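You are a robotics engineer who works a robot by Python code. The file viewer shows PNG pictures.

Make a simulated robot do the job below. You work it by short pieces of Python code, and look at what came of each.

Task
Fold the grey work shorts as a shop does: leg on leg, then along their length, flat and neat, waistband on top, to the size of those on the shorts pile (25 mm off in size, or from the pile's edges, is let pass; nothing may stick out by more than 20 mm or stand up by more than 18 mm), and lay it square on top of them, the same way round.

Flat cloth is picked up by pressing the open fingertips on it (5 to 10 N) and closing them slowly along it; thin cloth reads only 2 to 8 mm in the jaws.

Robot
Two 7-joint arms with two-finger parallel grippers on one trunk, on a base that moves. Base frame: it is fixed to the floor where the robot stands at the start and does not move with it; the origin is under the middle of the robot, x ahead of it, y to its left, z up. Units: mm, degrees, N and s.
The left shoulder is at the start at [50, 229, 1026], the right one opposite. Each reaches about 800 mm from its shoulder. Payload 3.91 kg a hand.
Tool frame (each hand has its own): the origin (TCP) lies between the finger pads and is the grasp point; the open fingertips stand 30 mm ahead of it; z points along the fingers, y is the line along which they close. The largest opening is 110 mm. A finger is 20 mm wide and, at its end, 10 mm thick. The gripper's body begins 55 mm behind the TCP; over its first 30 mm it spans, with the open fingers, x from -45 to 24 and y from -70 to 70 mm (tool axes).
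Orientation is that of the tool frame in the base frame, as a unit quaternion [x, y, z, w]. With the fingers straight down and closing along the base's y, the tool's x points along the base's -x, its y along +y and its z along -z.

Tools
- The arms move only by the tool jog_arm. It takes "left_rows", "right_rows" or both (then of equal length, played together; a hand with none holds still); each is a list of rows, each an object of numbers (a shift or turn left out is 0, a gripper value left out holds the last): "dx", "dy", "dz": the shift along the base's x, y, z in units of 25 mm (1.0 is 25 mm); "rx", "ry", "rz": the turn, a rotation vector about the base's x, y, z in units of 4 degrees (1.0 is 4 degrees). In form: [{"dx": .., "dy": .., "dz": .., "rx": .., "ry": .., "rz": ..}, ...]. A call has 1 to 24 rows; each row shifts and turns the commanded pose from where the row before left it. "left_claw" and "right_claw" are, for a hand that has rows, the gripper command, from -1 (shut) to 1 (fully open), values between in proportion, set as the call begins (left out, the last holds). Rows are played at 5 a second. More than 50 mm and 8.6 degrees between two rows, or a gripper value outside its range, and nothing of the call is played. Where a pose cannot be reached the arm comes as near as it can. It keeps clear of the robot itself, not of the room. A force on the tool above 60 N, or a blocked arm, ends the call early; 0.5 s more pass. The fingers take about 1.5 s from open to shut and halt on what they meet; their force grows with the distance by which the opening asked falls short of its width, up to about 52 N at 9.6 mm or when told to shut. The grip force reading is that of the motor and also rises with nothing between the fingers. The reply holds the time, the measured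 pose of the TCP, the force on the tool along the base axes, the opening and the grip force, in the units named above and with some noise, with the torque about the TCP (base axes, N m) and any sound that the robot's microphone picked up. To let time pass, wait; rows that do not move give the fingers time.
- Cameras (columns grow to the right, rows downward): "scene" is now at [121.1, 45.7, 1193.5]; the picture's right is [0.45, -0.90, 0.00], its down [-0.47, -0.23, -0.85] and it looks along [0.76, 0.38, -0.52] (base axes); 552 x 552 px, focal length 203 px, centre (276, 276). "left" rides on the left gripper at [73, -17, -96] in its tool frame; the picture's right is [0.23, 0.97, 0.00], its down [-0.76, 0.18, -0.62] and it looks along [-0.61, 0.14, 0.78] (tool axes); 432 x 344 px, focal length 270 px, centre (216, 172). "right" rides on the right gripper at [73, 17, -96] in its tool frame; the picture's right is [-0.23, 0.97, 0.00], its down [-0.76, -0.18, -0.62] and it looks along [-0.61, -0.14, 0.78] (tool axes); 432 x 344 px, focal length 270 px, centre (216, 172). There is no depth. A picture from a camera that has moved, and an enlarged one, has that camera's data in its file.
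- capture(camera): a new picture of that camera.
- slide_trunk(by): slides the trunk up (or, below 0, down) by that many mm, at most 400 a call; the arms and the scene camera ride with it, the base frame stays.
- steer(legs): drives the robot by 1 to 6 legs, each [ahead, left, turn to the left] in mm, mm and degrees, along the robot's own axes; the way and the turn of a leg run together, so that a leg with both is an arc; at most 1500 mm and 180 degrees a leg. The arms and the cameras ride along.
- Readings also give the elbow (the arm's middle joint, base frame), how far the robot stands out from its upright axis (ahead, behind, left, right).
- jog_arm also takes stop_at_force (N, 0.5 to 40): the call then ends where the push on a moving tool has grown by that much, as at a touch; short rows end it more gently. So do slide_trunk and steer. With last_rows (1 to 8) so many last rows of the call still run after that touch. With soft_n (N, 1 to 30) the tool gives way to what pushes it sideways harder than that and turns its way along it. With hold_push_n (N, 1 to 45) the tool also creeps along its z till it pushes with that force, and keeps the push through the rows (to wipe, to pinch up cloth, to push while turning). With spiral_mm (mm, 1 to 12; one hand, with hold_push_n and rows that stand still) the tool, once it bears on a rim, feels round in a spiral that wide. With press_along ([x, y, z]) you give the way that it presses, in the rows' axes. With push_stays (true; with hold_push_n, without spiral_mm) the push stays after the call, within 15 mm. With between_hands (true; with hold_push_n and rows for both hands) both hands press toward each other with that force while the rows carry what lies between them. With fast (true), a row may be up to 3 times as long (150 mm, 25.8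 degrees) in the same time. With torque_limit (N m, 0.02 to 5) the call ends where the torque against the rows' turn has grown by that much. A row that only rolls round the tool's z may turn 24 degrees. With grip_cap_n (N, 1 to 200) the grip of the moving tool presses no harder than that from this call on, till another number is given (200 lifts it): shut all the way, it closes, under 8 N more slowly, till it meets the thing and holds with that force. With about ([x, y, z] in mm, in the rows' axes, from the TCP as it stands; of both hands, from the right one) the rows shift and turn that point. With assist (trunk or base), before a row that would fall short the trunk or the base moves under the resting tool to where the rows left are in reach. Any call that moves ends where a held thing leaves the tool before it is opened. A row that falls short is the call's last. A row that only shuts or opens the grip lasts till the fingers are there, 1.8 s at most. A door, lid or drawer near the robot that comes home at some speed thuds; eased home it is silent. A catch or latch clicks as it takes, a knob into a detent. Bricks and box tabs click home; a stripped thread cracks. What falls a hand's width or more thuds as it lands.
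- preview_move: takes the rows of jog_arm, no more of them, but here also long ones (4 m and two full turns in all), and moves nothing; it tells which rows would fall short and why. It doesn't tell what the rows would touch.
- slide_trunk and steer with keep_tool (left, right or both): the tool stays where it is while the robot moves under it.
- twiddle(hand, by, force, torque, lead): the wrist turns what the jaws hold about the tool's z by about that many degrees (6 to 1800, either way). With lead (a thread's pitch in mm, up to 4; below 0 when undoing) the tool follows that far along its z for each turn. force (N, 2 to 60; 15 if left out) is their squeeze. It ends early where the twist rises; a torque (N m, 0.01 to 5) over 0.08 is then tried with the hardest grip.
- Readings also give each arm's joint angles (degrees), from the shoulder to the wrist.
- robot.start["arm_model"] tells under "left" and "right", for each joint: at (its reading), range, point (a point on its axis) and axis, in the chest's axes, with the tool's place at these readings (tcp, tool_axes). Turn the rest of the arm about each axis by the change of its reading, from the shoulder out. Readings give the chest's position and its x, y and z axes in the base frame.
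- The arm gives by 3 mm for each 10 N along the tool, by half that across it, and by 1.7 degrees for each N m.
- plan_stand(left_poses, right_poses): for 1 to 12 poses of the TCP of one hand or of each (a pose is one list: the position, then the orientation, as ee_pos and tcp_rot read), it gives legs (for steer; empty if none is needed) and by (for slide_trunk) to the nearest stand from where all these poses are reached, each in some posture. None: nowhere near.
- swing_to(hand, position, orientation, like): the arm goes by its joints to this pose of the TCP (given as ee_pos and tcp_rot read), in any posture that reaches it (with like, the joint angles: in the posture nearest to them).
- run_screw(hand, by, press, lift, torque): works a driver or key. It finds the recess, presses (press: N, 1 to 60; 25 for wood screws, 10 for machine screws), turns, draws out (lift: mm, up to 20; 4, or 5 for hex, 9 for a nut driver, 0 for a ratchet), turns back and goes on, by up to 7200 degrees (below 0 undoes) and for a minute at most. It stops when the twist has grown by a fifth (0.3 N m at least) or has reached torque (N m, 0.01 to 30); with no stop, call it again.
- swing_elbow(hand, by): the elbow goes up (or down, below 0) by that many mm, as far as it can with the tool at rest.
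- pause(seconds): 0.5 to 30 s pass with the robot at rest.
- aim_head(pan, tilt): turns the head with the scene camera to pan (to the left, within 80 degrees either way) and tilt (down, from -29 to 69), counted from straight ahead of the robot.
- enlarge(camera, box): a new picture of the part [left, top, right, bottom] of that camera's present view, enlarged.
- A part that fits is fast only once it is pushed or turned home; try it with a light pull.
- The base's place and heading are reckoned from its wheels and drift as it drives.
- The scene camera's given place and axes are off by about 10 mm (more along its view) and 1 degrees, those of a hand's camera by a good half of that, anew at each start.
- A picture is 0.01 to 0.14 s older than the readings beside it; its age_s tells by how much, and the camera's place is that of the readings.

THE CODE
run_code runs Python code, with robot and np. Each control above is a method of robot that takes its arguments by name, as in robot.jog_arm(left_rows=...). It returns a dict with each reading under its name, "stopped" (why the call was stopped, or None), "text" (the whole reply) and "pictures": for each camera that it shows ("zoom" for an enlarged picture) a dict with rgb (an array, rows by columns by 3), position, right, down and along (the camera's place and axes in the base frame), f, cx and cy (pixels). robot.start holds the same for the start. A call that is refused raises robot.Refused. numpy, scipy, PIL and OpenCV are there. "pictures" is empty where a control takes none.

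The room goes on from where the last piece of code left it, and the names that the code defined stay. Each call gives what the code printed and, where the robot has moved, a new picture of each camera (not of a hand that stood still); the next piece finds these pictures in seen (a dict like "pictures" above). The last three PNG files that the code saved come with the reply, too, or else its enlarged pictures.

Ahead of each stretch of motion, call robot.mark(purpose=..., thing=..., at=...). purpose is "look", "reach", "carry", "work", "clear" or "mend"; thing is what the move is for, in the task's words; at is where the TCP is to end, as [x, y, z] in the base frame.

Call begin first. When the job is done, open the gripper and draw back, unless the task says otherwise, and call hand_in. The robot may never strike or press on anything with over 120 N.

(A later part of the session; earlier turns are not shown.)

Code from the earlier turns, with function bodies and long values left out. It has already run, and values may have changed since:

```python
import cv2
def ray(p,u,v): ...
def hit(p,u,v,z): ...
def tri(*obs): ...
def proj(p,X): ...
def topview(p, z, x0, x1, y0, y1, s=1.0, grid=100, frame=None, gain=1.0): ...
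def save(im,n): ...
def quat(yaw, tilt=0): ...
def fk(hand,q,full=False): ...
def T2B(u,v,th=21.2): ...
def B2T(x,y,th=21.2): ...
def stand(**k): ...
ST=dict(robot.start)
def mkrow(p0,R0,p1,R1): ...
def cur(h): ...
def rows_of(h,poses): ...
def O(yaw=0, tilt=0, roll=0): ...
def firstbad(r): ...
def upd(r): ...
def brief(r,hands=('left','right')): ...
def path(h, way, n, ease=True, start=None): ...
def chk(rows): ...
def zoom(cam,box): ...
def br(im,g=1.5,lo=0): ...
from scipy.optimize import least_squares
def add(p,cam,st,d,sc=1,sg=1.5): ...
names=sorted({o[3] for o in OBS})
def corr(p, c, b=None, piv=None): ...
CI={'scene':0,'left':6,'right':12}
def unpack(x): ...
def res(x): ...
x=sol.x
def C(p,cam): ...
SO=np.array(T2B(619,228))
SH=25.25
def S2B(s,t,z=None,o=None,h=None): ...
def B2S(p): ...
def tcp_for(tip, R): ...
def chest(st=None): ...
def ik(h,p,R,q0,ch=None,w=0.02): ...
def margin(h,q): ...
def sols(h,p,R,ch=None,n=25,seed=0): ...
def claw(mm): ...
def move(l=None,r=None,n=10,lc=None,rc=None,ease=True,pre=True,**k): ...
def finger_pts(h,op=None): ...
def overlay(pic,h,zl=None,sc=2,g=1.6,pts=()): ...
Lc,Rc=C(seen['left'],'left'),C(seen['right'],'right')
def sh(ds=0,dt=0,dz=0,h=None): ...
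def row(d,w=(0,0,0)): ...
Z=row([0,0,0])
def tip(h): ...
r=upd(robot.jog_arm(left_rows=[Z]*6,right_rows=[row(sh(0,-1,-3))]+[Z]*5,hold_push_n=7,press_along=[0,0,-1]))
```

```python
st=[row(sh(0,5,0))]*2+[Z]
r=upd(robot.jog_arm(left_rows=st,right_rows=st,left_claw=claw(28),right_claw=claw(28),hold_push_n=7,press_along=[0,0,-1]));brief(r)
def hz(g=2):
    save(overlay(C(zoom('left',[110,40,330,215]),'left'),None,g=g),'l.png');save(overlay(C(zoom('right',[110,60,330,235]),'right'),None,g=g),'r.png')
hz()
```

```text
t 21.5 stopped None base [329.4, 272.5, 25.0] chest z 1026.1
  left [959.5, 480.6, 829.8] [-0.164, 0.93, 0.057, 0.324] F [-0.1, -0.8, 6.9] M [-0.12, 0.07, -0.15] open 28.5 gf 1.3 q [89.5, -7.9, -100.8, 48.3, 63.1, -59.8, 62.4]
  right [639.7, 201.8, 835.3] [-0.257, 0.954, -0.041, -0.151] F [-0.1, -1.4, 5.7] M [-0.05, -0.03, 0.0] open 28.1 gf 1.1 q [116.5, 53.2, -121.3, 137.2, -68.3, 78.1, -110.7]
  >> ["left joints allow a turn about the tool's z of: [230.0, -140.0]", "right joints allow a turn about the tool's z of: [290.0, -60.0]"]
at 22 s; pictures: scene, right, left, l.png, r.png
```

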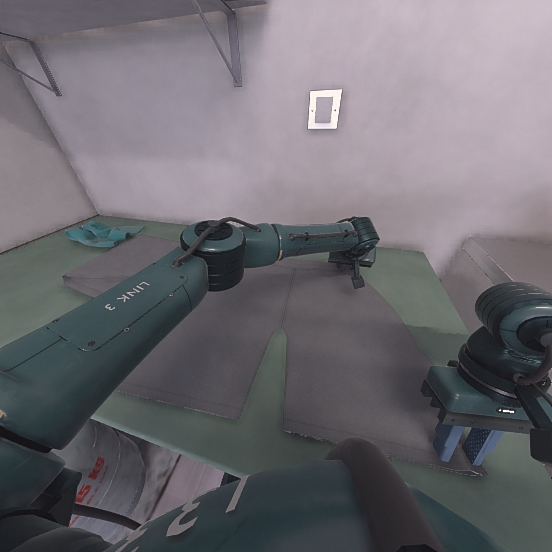

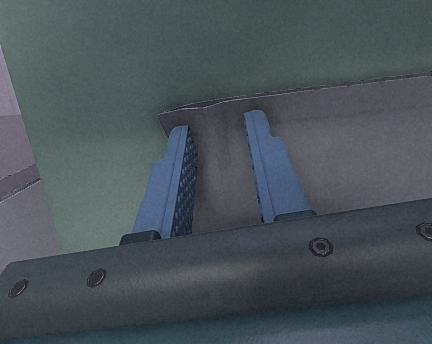

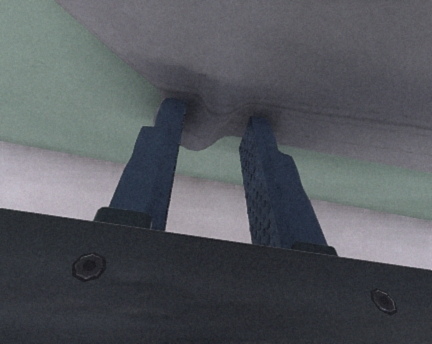

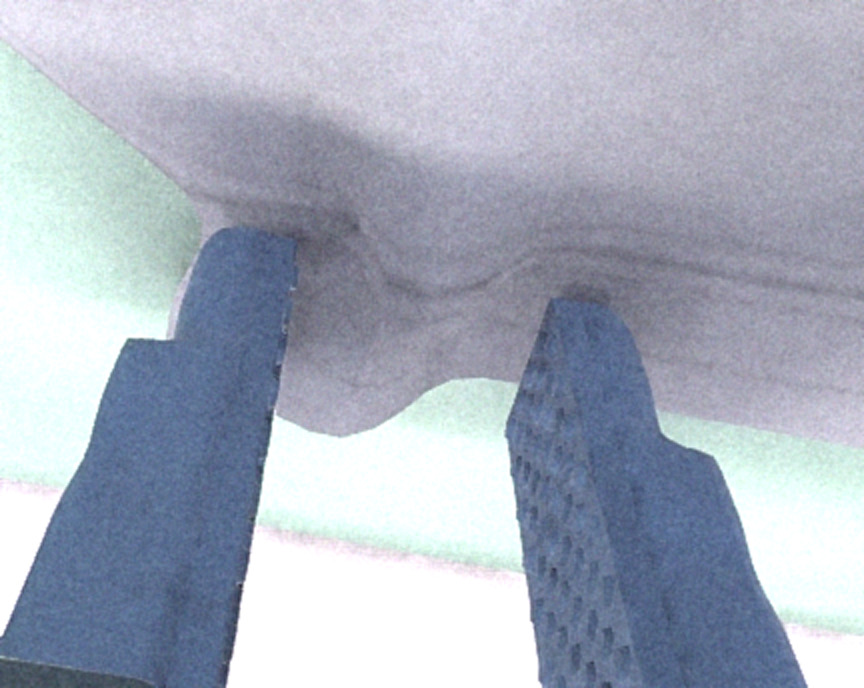

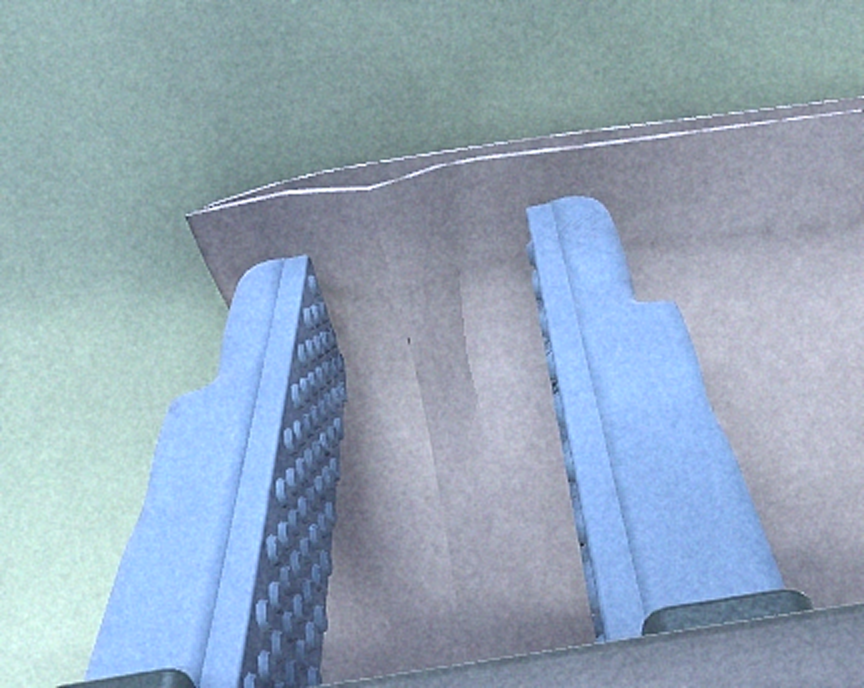

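```python
st=[row(sh(0,5,0))]*2+[Z]*4
r=upd(robot.jog_arm(left_rows=st,right_rows=st,left_claw=-1,right_claw=-1,hold_push_n=7,press_along=[0,0,-1]));brief(r)
print(B2S(tip('left')),B2S(tip('right')))
hz()
```

```text
t 22.9 stopped None base [329.3, 272.6, 25.0] chest z 1026.2
  left [954.2, 487.8, 829.8] [-0.164, 0.93, 0.055, 0.323] F [-0.4, -1.8, 6.1] M [-0.19, 0.06, -0.15] open 4.0 gf 52.0 q [89.6, -5.7, -100.7, 51.2, 62.6, -60.0, 63.1]
  right [635.7, 211.7, 835.5] [-0.258, 0.954, -0.041, -0.148] F [1.9, -2.6, 8.0] M [-0.08, -0.03, -0.01] open 2.5 gf 17.1 q [115.8, 50.8, -120.3, 136.9, -68.1, 77.0, -109.0]
  >> ["left joints allow a turn about the tool's z of: [230.0, -140.0]", "right joints allow a turn about the tool's z of: [290.0, -60.0]"]
[ 448.2 -150.7  800.1] [  32.1 -263.4  803.9]
at 23 s; pictures: scene, right, left, l.png, r.png
```

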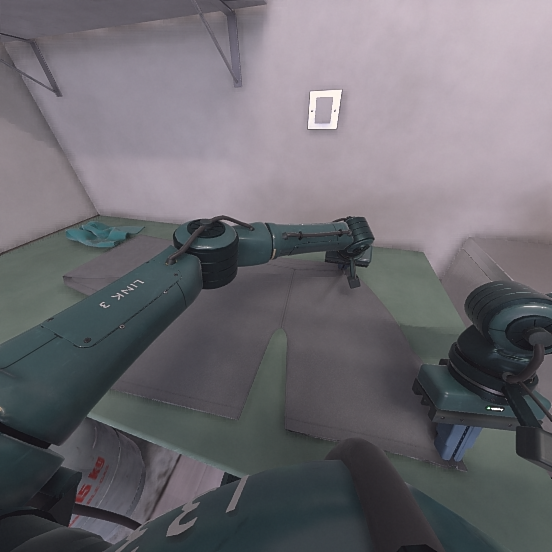

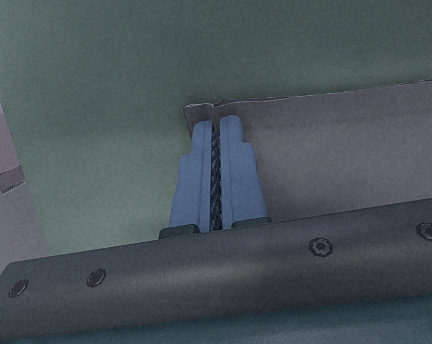

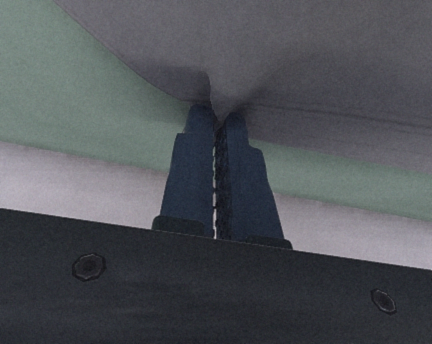

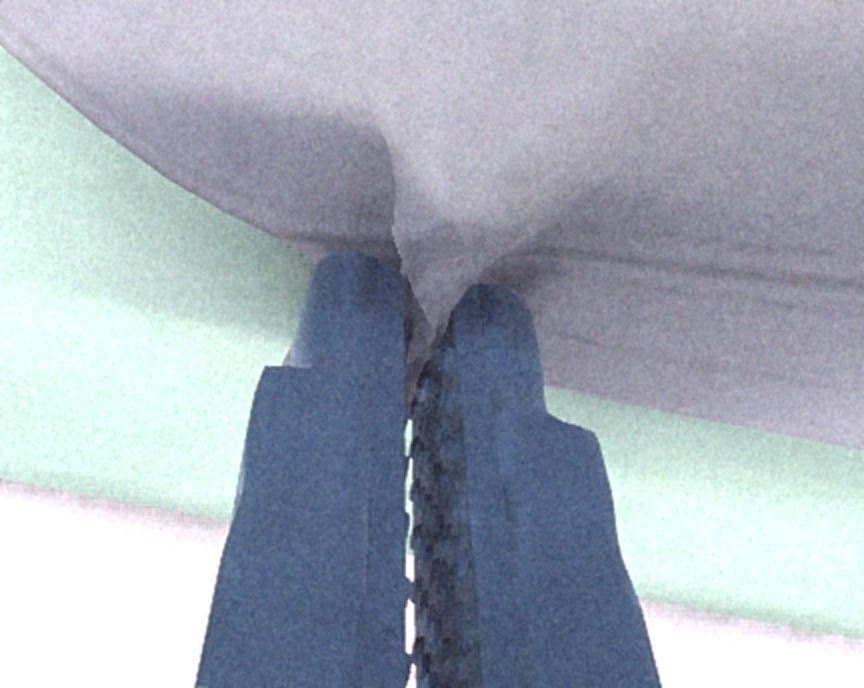

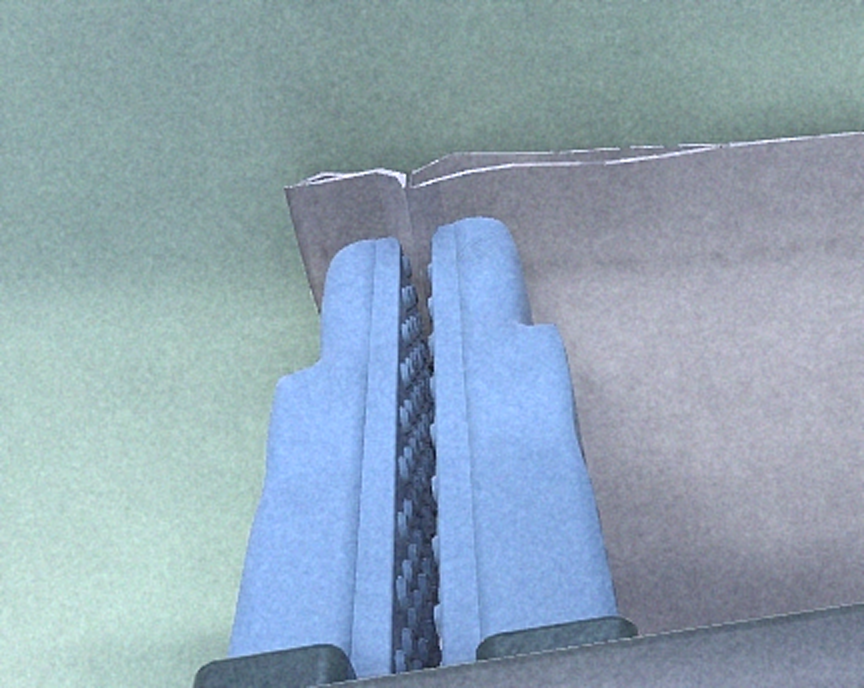

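```python
def pose(s,t,z,yaw,tilt,roll=0,sx=None):
    R0_=O(SH+yaw,tilt,0);M0=R0_.as_matrix()
    if sx is None: sx=-np.sign(M0[2,0]) if abs(M0[2,0])>0.05 else 0
    R=O(SH+yaw,tilt,roll);M=R.as_matrix()
    return (S2B(s,t,z)-M[:,2]*30-M[:,0]*10*sx,R)
ZT=801
l=[pose(448,-143,ZT+18,-5,38),pose(448,-122,ZT+46,-4,38,-3),pose(448,-98,ZT+64,-3,38,-8)]
rr=[pose(32,-245,ZT+35,5,-18),pose(31,-195,ZT+90,3,-16),pose(29,-128,ZT+138,1,-14)]
robot.mark(purpose="work",thing="grey work shorts: fold leg on leg",at=np.round(pose(32,255,806,-5,-14)[0]).tolist())
r=move(l=l,r=rr,n=12)
```

```text
t 25.8 stopped None base [329.3, 272.6, 25.0] chest z 1026.2
  left [930.6, 542.0, 890.8] [-0.205, 0.922, -0.003, 0.328] F [-0.3, 0.3, -0.2] M [-0.06, 0.12, -0.09] open 4.0 gf 51.7 q [94.6, 8.7, -95.2, 65.7, 66.7, -61.5, 64.9]
  right [572.6, 333.0, 968.2] [-0.227, 0.965, -0.028, -0.124] F [0.5, 0.4, -0.5] M [-0.02, 0.01, 0.02] open 2.5 gf 16.8 q [127.9, 25.3, -99.8, 123.0, -42.1, 78.9, -93.1]
  >> ["left joints allow a turn about the tool's z of: [240.0, -150.0]", "right joints allow a turn about the tool's z of: [310.0, -100.0]"]
at 26 s; pictures: scene, right, left
```

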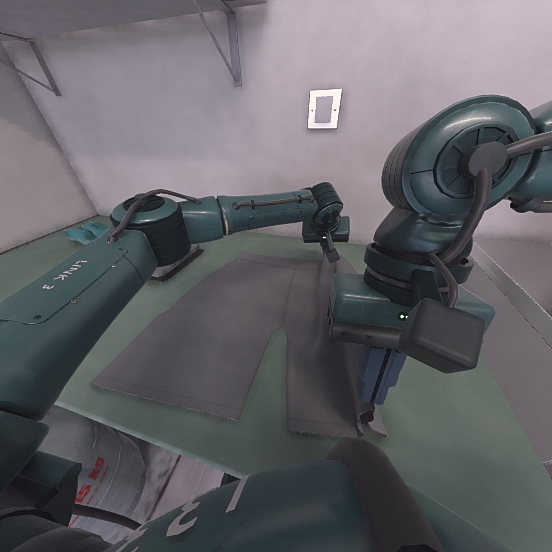

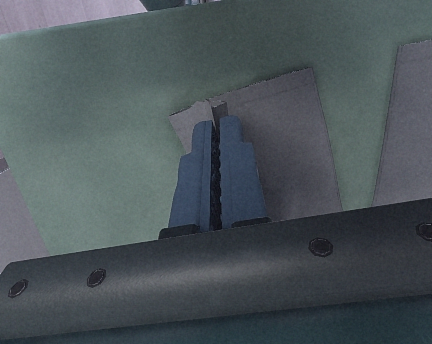

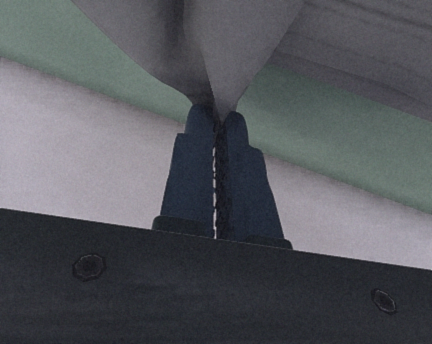

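```python
save(overlay(zoom('scene',[270,240,470,450]),None,g=2,sc=1.7),'s.png');hz()
```

```text
at 26 s; pictures: s.png, l.png, r.png
```

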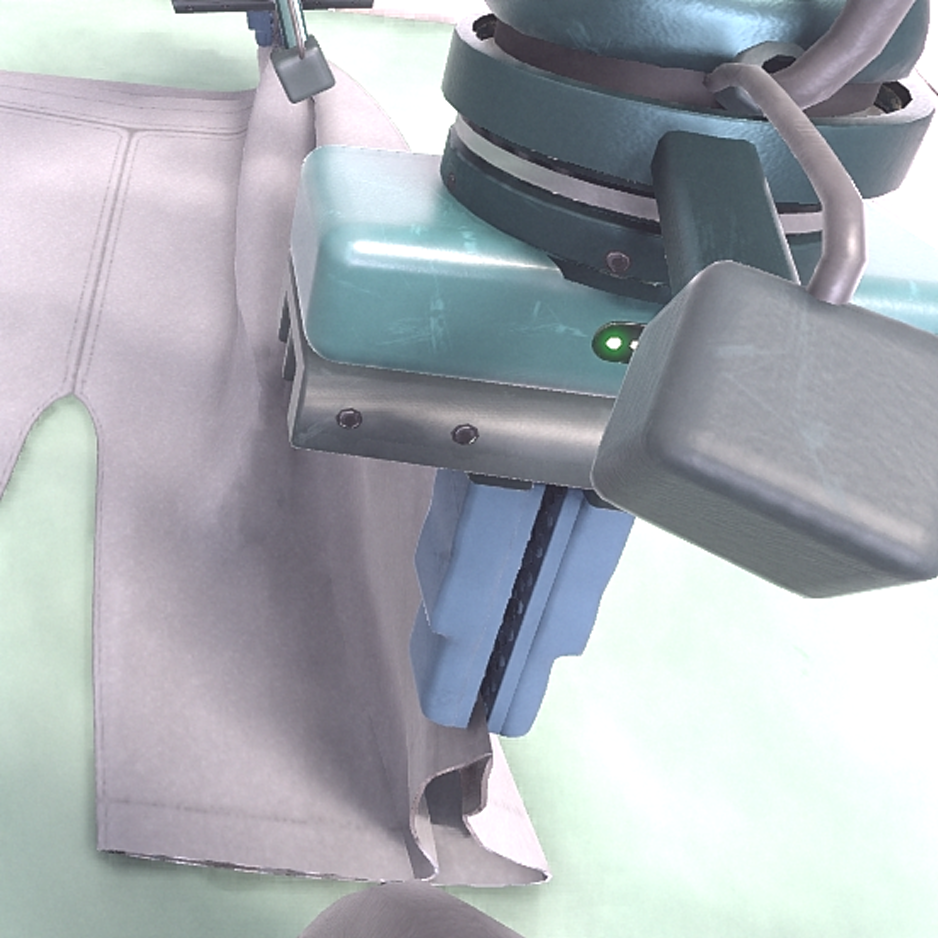

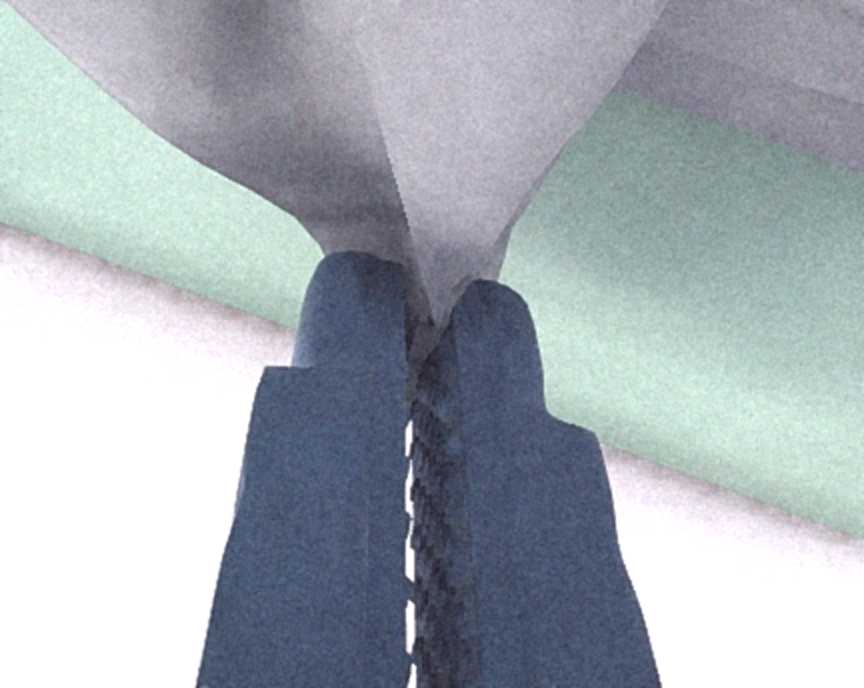

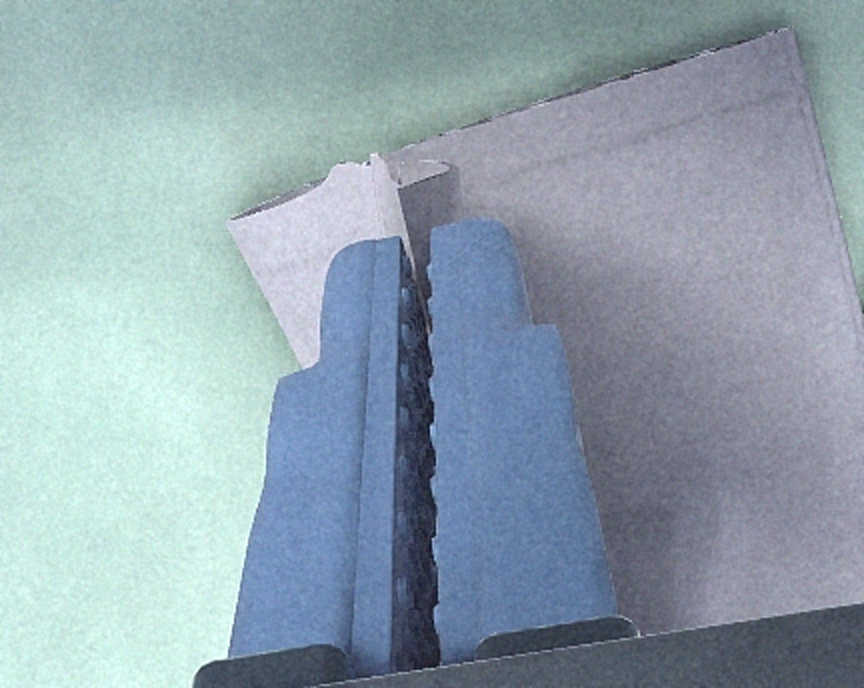

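```python
r=upd(robot.steer(legs=[[0,200,0]]));brief(r)
print(B2S(tip('left')),B2S(tip('right')),B2S(r['robot x, y, heading'][:2]))
save(overlay(zoom('scene',[200,220,470,490]),None,g=1.8,sc=1.7),'s.png')
```

```text
t 32.4 stopped stopped in leg 1: the robot was blocked (the scanner: something stands in the base's way); the commanded pose is now the measured one base [261.6, 430.9, 24.7] chest z 1026.4
  left [859.0, 695.2, 890.8] [-0.204, 0.922, -0.002, 0.328] F [0.0, 0.5, -0.3] M [-0.07, 0.13, -0.09] open 4.0 gf 51.7 q [94.6, 8.6, -95.2, 65.7, 66.7, -61.5, 64.9]
  right [500.7, 487.1, 967.9] [-0.227, 0.965, -0.028, -0.124] F [0.6, 0.6, -0.5] M [-0.05, 0.02, 0.02] open 2.5 gf 16.7 q [127.9, 25.4, -99.8, 123.1, -42.2, 78.9, -93.2]
  >> ['stops so far: 1', "stopped in leg 1: the robot was blocked (the scanner: something stands in the base's way); the commanded pose is now the measured one"]
[450.1  74.  861.2] [ 29.2  43.4 936.3] [-213.1   94.4]
at 32 s; pictures: scene, right, left, s.png
```

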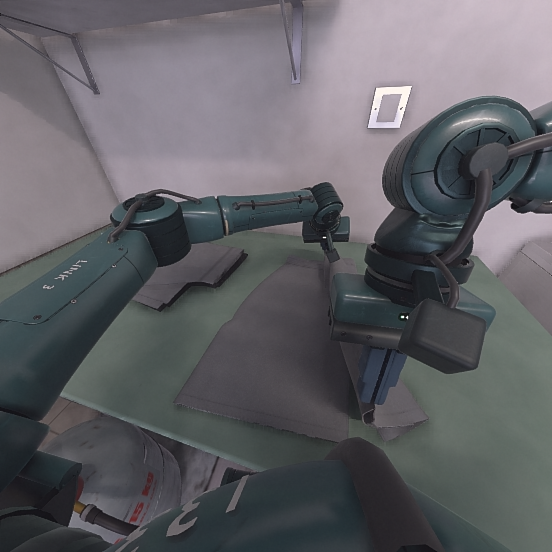

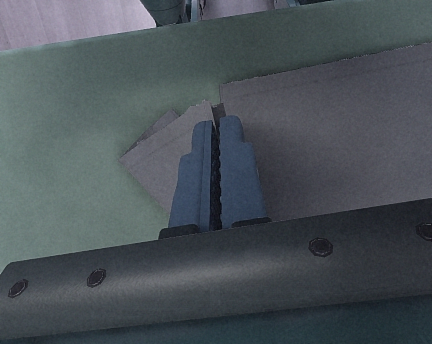

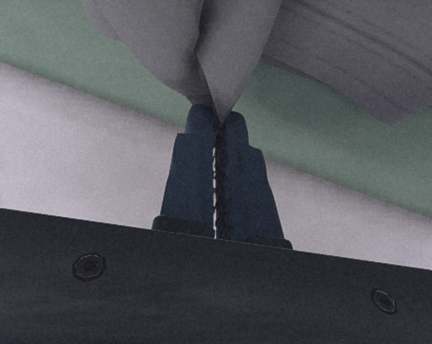

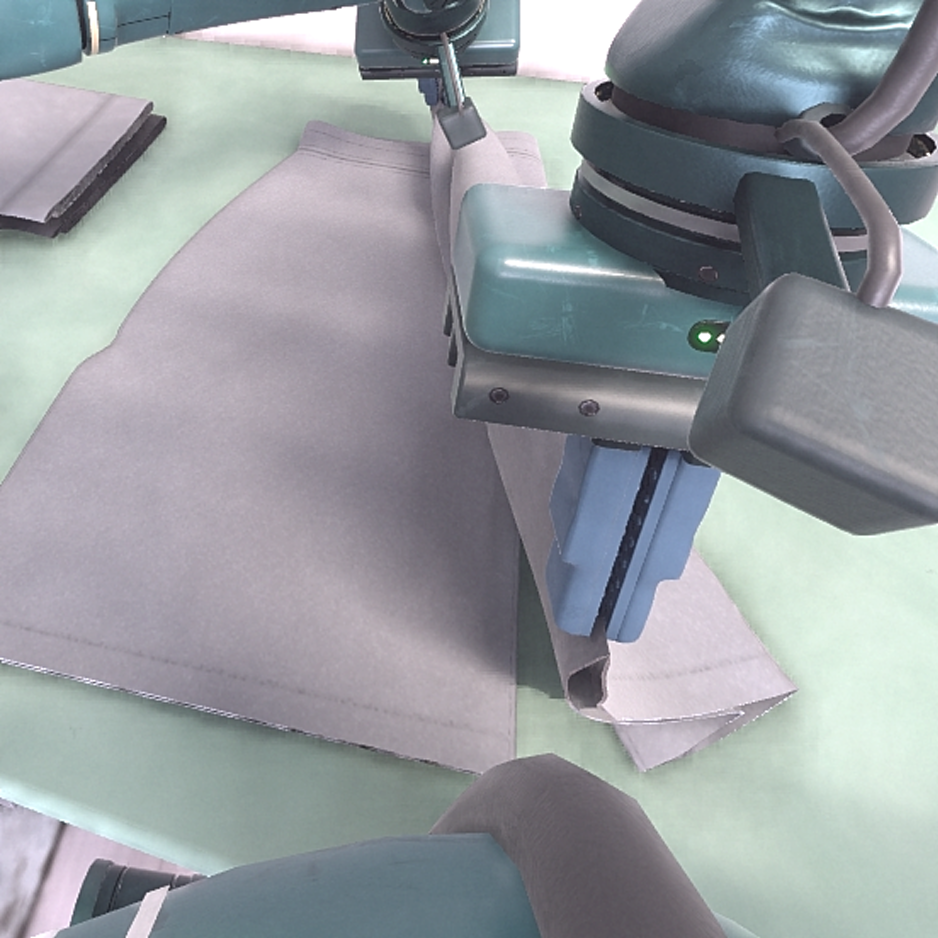

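```python
S5=seen['scene'];S5base=list(ST['robot x, y, heading'])
def res2(x): return np.r_[res(x),(x[21]-801)/1.0]
sol=least_squares(res2,x,loss='soft_l1',f_scale=3);x=sol.x
np.set_printoptions(precision=2)
print('rms',np.sqrt(np.mean(sol.fun**2)),'table',x[21]);print(x[:6],x[6:12],x[12:18],x[18:21])
LM=unpack(x);CAL={c:x[i:i+6].copy() for c,i in CI.items()}
for k in names: print(k,np.round(B2T(*LM[k][:2])),round(LM[k][2]),B2S(LM[k]))
za=zoom('scene',[160,240,380,460]);zac=C(za,'scene')
def SF(): return (SO[0],SO[1],SH)
save(topview(zac,804,-100,560,-150,400,1.5,frame=SF(),gain=1.7,grid=50),'top.png')
zb=zoom('scene',[310,220,360,270]);save(overlay(C(zb,'scene'),'left',g=1.8,sc=1),'a.png')
zb=zoom('scene',[335,345,425,435]);save(overlay(C(zb,'scene'),'right',g=1.8,sc=1),'b.png')
```

```text
rms 0.5100465157985817 table 801.2149385651152
[-8.28  2.35 -0.19 -0.18  0.01  1.05] [ 1.07  2.11  7.68 -0.24  0.41 -0.15] [-2.26 -0.8   0.7   0.02 -0.21  0.11] [10.94 -0.55  0.73]
CR [809. 241.] 804 [190.3   0.  804. ]
LH [602. 545.] 806 [  5.6 317.5 805.6]
LHi [619. 264.] 803 [  2.4  35.5 803.4]
LW [1111.  462.] 804 [507.2 198.5 804.5]
RH [643. -87.] 805 [   1.5 -315.8  805. ]
RHi [623. 195.] 804 [  1.6 -33.6 804. ]
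RW [1124.   66.] 805 [ 492.2 -197.5  804.7]
TF [1250. -165.] 801 [ 602.1 -436.1  800.9]
TN [ 559. -160.] 800 [ -87.6 -382.8  800.5]
pA [878. 619.] 824 [286.1 372.  824.1]
pB [863. 689.] 827 [275.4 442.4 826.5]
pC [784. 694.] 822 [197.4 453.3 821.9]
pD [767. 709.] 818 [181.7 469.7 818. ]
pE [815. 899.] 824 [242.6 655.9 823.9]
pF [1093.  880.] 824 [518.5 617.1 824.3]
pG [1070.  607.] 824 [477.1 346.7 824.2]
qA [880. 616.] 806 [288.  368.8 806.3]
qC [788. 695.] 806 [201.8 454.2 805.7]
qD [771. 710.] 804 [185.4 469.6 803.6]
qG [1070.  594.] 807 [475.9 333.6 807.2]
at 32 s; pictures: top.png, a.png, b.png
```

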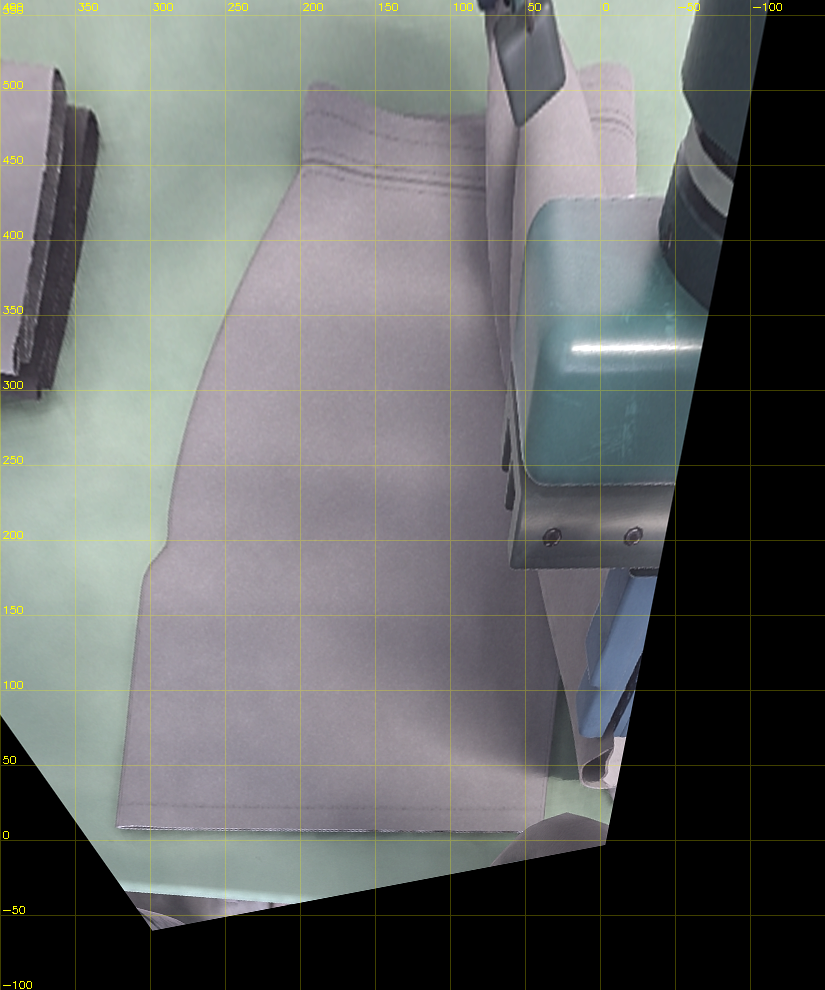

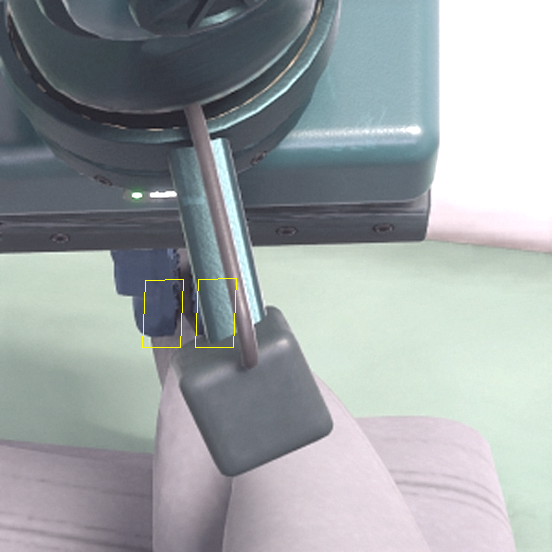

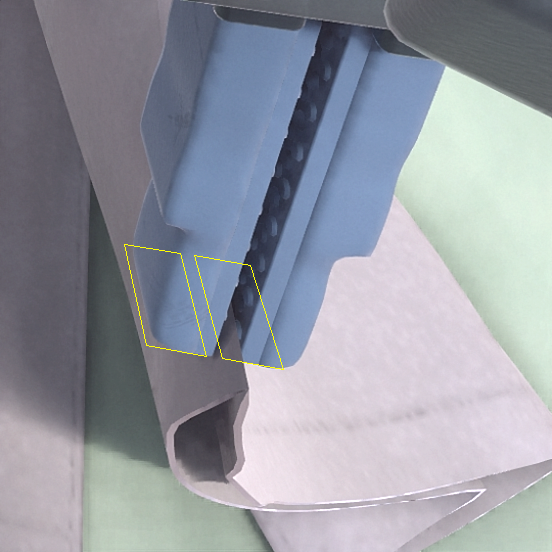

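```python
def prev(l=None,r=None,n=12):
    a={}
    if l is not None: a['left_rows']=rows_of('left',path('left',l,n))
    if r is not None: a['right_rows']=rows_of('right',path('right',r,n))
    return robot.preview_move(**a)['text']
l=[pose(453,112,ZT+48,0,38,-25),pose(456,142,ZT+16,3,38,-42)]
for tt,zz,ro in ((150,75,0),(200,50,0),(258,14,0),(258,14,-15),(258,14,-30)):
    rr=[pose(33,(43+tt)/2+10,ZT+(135+zz)/2+10,-2,-14,ro/2),pose(37,tt,ZT+zz,-5,-14,ro)]
    print(tt,ro,prev(l,rr,14))
```

```text
150 0 every row is in reach
200 0 every row is in reach
258 0 every row is in reach
258 -15 right hand would fall short: row 14 (row 14: joint 2 at its end (1 is at the shoulder); short by 6.0 mm and 0.0 degrees; no clear posture reaches the last pose from here; it does with the base 71.0 mm ahead and 71.0 to the left; it does with the tool turned by [6.0, 13.0, -5.0] degrees about the base axes; with assist the robot looks for a place from which the rows are in reach)
258 -30 right hand would fall short: row 11, 12, 13, 14 (row 11: joint 2 at its end (1 is at the shoulder); short by 9.0 mm and 1.0 degrees; no clear posture reaches the last pose from here; it does with the base 0.0 mm ahead and 100.0 to the left; with assist the robot looks for a place from which the rows are in reach)
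at 32 s; pictures: scene
```

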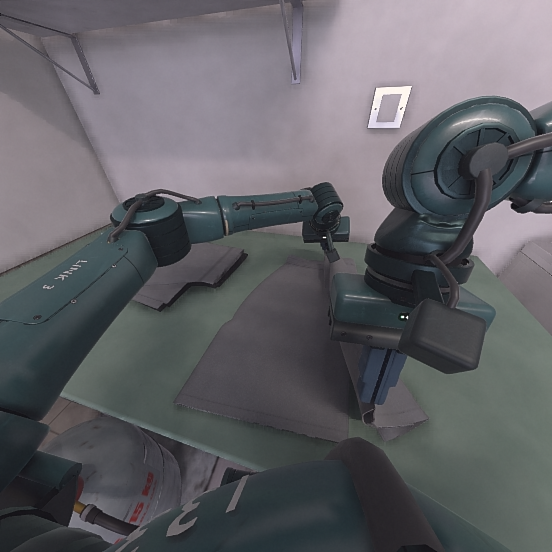

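```python
def skel(h,q,ch=None):
    c,Rc_=ch or chest();P,T,pts=fk(h,q,True);return [c+Rc_.apply(p) for p in (pts[1],pts[3],pts[5],P)]
def segd(A,B):
    s=np.linspace(0,1,15)[:,None]
    a=np.concatenate([A[i]+(A[i+1]-A[i])*s for i in range(3)]);b=np.concatenate([B[i]+(B[i+1]-B[i])*s for i in range(3)])
    return np.linalg.norm(a[:,None]-b[None],axis=2).min()
l=[pose(453,112,ZT+48,0,38,-25),pose(456,142,ZT+18,3,38,-42)]
rr=[pose(33,160,ZT+100,-2,-14,0),pose(37,256,ZT+16,-5,-14,-6)]
ql,e1=ik('left',*l[-1],np.array(ST['left_joint angles']));qr,e2=ik('right',*rr[-1],np.array(ST['right_joint angles']))
print(ql,e1,qr,e2,segd(skel('left',ql),skel('right',qr)))
print([B2S(p) for p in skel('left',ql)]);print([B2S(p) for p in skel('right',qr)])
def lowest(p,R,h='left'):
    sy=-1 if h=='left' else 1
    pts=[[x_,y_,-55] for x_ in(-45,24) for y_ in(-70,70)]+[[73+dx,17*sy+dy,-96+dz] for dx in(-25,25) for dy in(-25,25) for dz in(-25,25)]+[[x_,y_,-190] for x_ in(-55,55) for y_ in(-55,55)]
    return (p+R.apply(pts))[:,2].min()
print(lowest(*l[-1]),lowest(*rr[-1],'right'),lowest(*cur('left')))
```

```text
[ 78.97  31.62 -86.24  79.32  65.44 -33.57  75.1 ] 0.007549501703097365 [ 114.6   -21.6  -107.93   83.95  -46.58   71.42  -84.14] 0.009244625913988678 154.84742433536005
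[array([-162.7,  322.2, 1026.4]), array([108.3, 465.2, 975.1]), array([322.3, 255.3, 952.4]), array([444.4, 161.4, 841.1])]
[array([-167.1, -135.8, 1026.4]), array([  92.4,   -6.5, 1137.9]), array([  82.3,  274.7, 1031.7]), array([ 34.8, 259.5, 848.4])]
815.5320182868903 883.2854551011818 886.1749949964375
at 32 s; pictures: none, as the robot has not moved
```

```python
l=[pose(453,112,ZT+48,0,38,-22),pose(456,142,ZT+18,3,38,-38)]
r=move(l=l,r=rr,n=14)
save(overlay(zoom('scene',[140,220,420,500]),None,g=1.8,sc=1.7),'s.png')
```

```text
t 35.7 stopped None base [261.6, 430.9, 24.7] chest z 1026.8
  left [827.9, 770.4, 842.7] [-0.319, 0.842, -0.223, 0.374] F [-1.1, -0.1, -0.1] M [-0.01, 0.15, -0.13] open 3.8 gf 52.3 q [80.9, 30.3, -87.9, 79.1, 64.4, -36.8, 75.2]
  right [415.7, 685.9, 848.1] [-0.168, 0.977, -0.07, -0.109] F [1.8, 0.1, -0.4] M [-0.04, -0.02, 0.02] open 2.5 gf 17.4 q [115.4, -21.6, -108.6, 84.4, -45.9, 70.4, -84.4]
  >> ["left joints allow a turn about the tool's z of: [320.0, -120.0]", "right joints allow a turn about the tool's z of: [20.0, -100.0]", 'stops so far: 1']
at 36 s; pictures: scene, right, left, s.png
```

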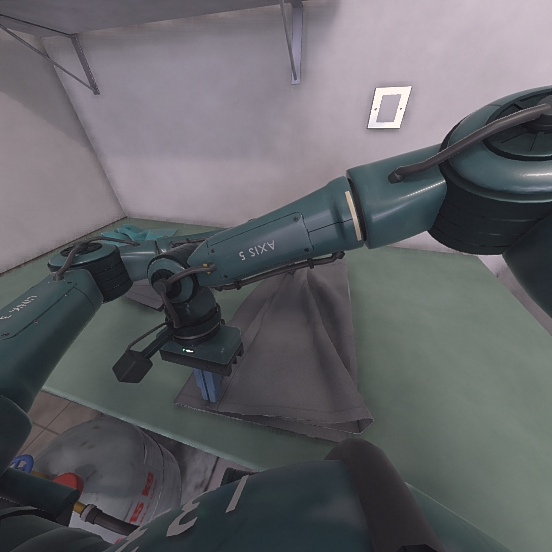

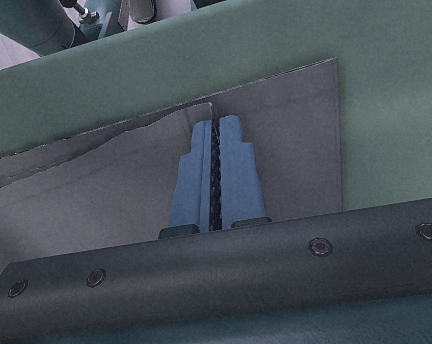

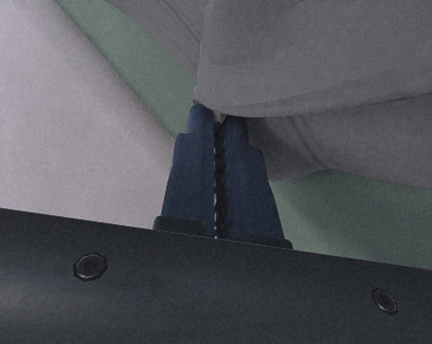

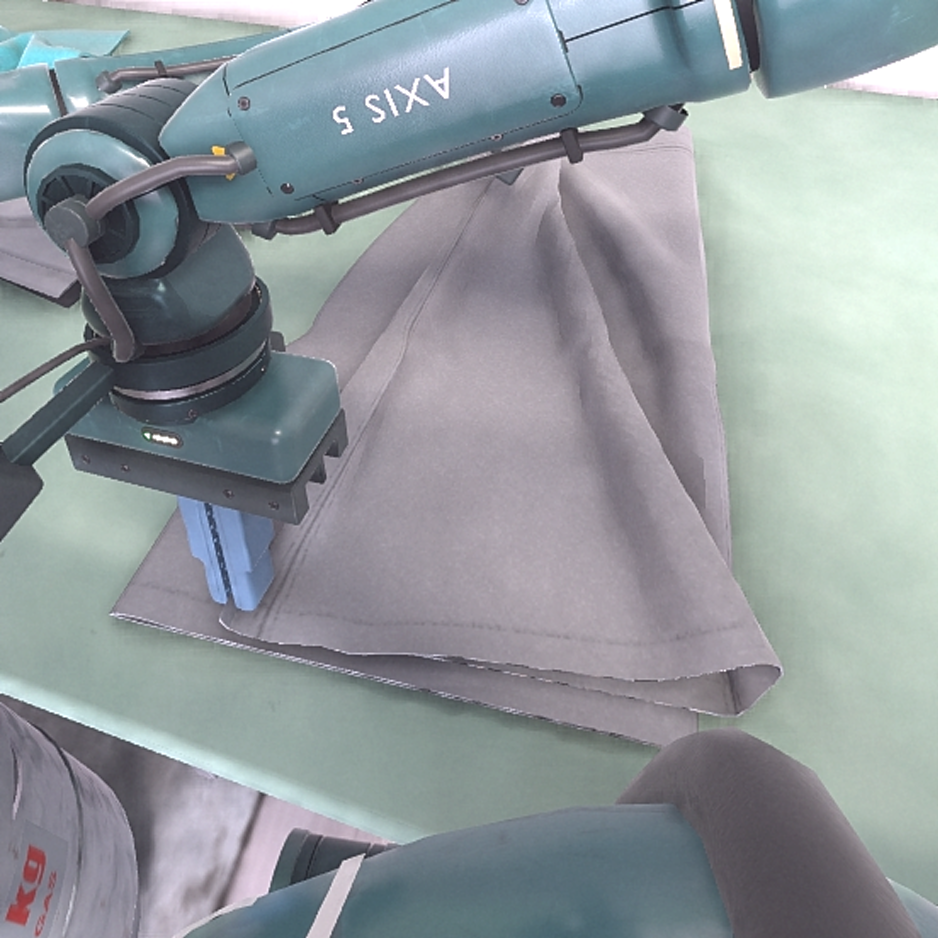

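```python
za=zoom('scene',[160,240,390,470]);zac=C(za,'scene')
save(topview(zac,806,-60,520,-100,380,1.6,frame=SF(),gain=1.8,grid=50),'top.png');hz(2.2)
```

```text
at 36 s; pictures: top.png, l.png, r.png
```

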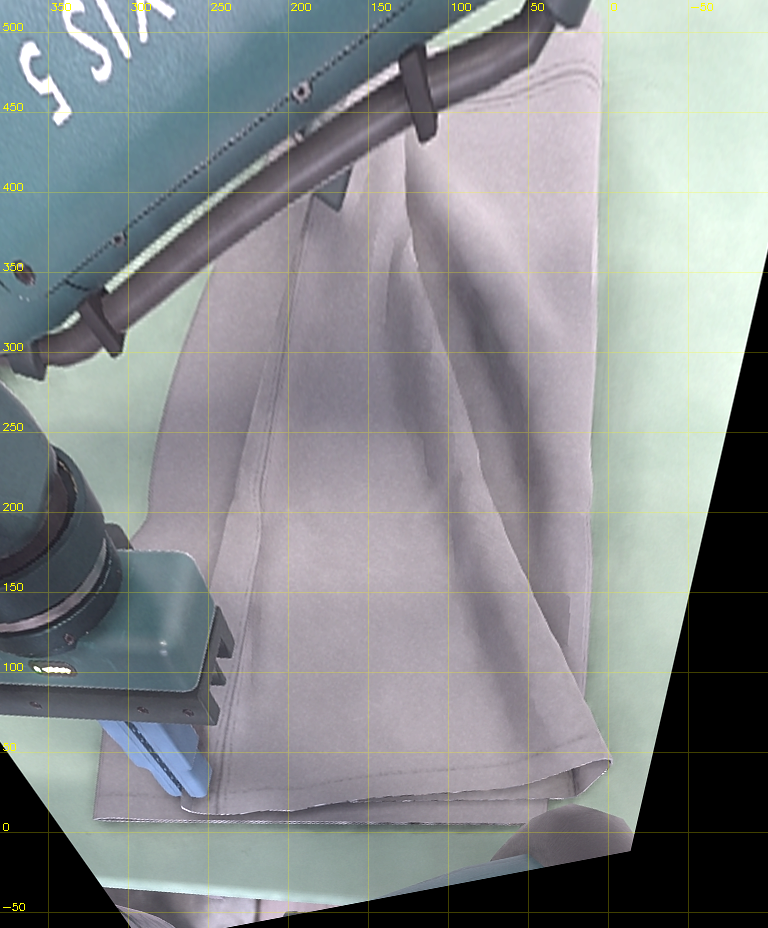

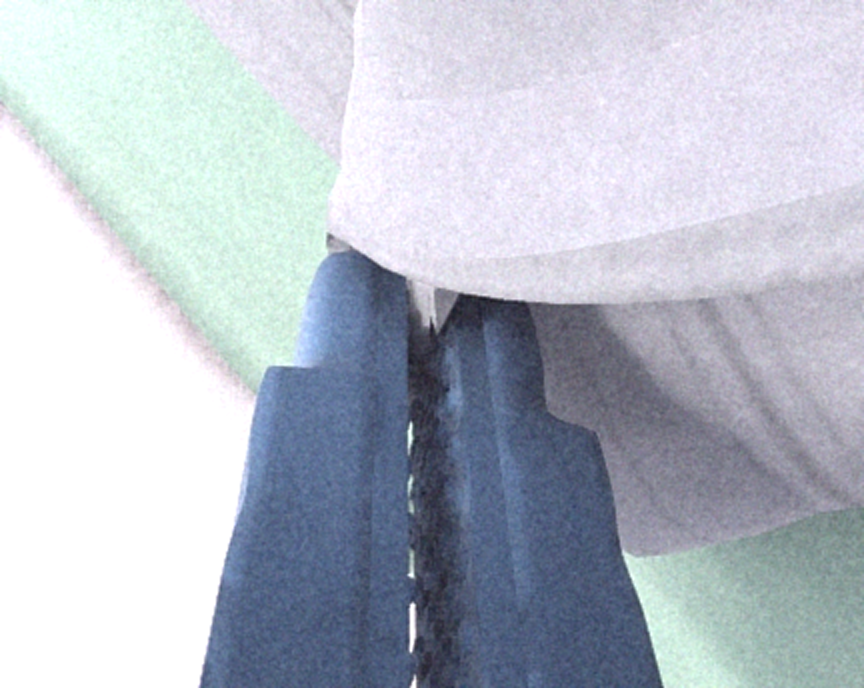

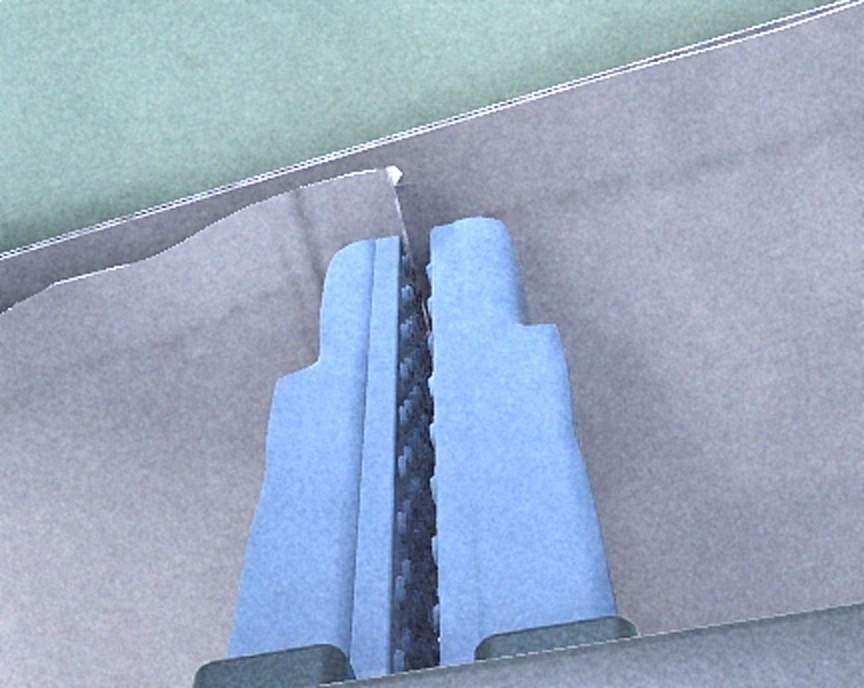

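```python
robot.mark(purpose="clear",thing="grey work shorts: let go of the folded side",at=np.round(pose(37,250,ZT+45,-5,-14,0)[0]).tolist())
l=[pose(456,147,ZT+19,3,38,-38),pose(456,160,ZT+32,2,38,-30),pose(454,155,ZT+52,0,38,-15)]
rr=[pose(37,258,ZT+15,-5,-14,-4),pose(37,262,ZT+25,-5,-14,0),pose(37,255,ZT+48,-5,-14,3)]
def movew(l=None,r=None,n=8,wait=2,lc=None,rc=None,**k):
    a={}
    if l is not None: a['left_rows']=[Z]*wait+rows_of('left',path('left',l,n))
    if r is not None: a['right_rows']=[Z]*wait+rows_of('right',path('right',r,n))
    t=robot.preview_move(**a)['text']
    if 'fall short' in t: print('NOT RUN',t);return None
    if lc is not None: a['left_claw']=claw(lc)
    if rc is not None: a['right_claw']=claw(rc)
    res_=upd(robot.jog_arm(**a,**k));brief(res_,[h for h,w in(('left',l),('right',r)) if w is not None]);return res_
r=movew(l,rr,n=6,wait=2,lc=26,rc=26)
def top(z=806,box=[150,235,400,485],g=1.8,ext=(-60,540,-100,400),s=1.6,name='top.png'):
    global za,zac
    za=zoom('scene',box);zac=C(za,'scene');save(topview(zac,z,*ext,s,frame=SF(),gain=g,grid=50),name)
top()
```

```text
t 38.4 stopped None base [261.6, 430.9, 24.7] chest z 1027.4
  left [826.9, 773.4, 881.9] [-0.248, 0.905, -0.052, 0.343] F [0.6, 0.8, -0.2] M [-0.11, 0.11, -0.09] open 25.8 gf 0.0 q [91.8, 24.0, -93.1, 76.2, 66.0, -55.6, 66.6]
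  right [417.4, 680.8, 881.2] [-0.178, 0.976, 0.002, -0.126] F [0.2, 0.2, -0.2] M [-0.03, 0.04, 0.0] open 25.5 gf 0.0 q [117.6, -14.0, -104.4, 92.2, -47.5, 64.7, -83.9]
  >> ["left joints allow a turn about the tool's z of: [240.0, -120.0]", "right joints allow a turn about the tool's z of: [80.0, -100.0]", 'stops so far: 1']
at 38 s; pictures: scene, right, left, top.png
```

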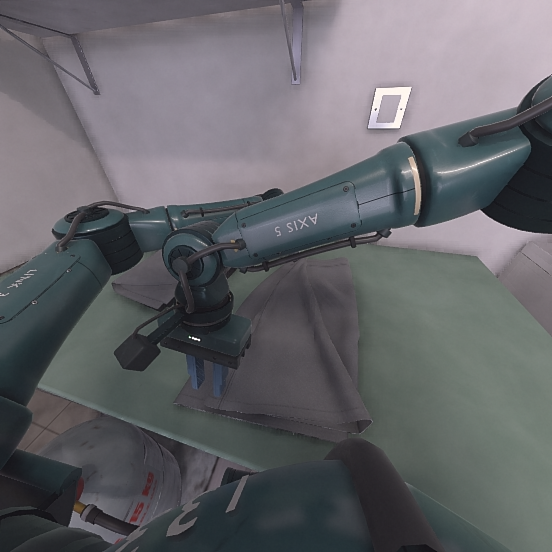

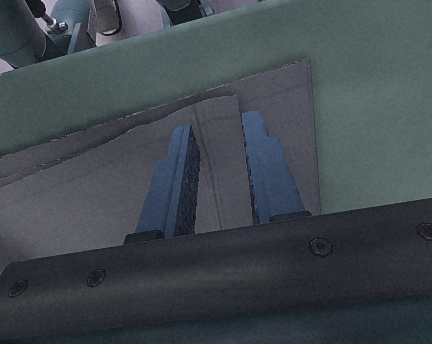

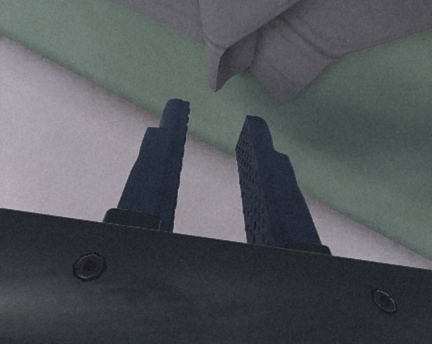

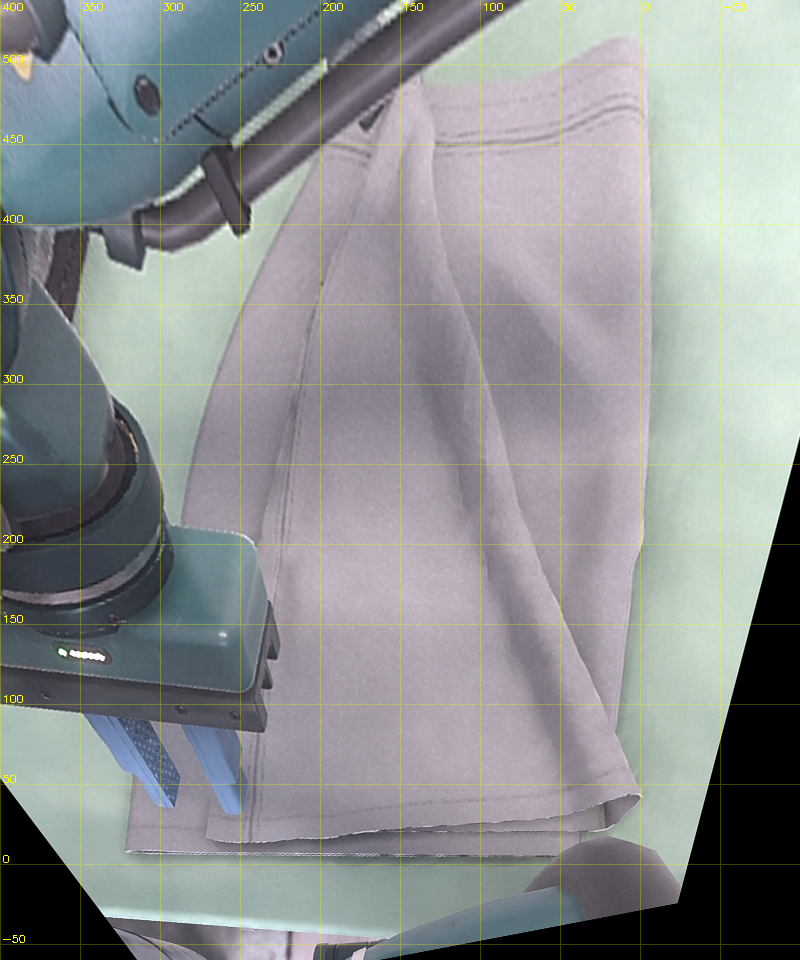

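```python
zl_=zoom('left',[130,0,370,190]);zr_=zoom('right',[110,40,330,215])
save(overlay(C(zl_,'left'),None,g=2.4),'l.png');save(overlay(C(zr_,'right'),None,g=2.2),'r.png')
zb=zoom('scene',[255,245,375,365]);save(overlay(C(zb,'scene'),None,g=2,sc=1.7),'a.png')
Lc=C(seen['left'],'left')
for q in [(216,91),(203,50),(250,60),(286,100),(333,62),(245,65)]: print(q,[B2S(hit(Lc,*q,z)) for z in (803,815,825)])
```

```text
(216, 91) [array([521.7, 147.5, 803. ]), array([501.5, 148.5, 815. ]), array([484.7, 149.4, 825. ])]
(203, 50) [array([484.4, 130.4, 803. ]), array([468.2, 133.3, 815. ]), array([454.7, 135.7, 825. ])]
(250, 60) [array([472.3, 160.2, 803. ]), array([457.4, 159.8, 815. ]), array([445. , 159.6, 825. ])]
(286, 100) [array([491.4, 194.5, 803. ]), array([474.4, 190.5, 815. ]), array([460.3, 187.2, 825. ])]
(333, 62) [array([444.5, 199.1, 803. ]), array([432.6, 194.6, 815. ]), array([422.7, 190.9, 825. ])]
(245, 65) [array([478.6, 158.8, 803. ]), array([463. , 158.6, 815. ]), array([450. , 158.5, 825. ])]
at 38 s; pictures: l.png, r.png, a.png
```

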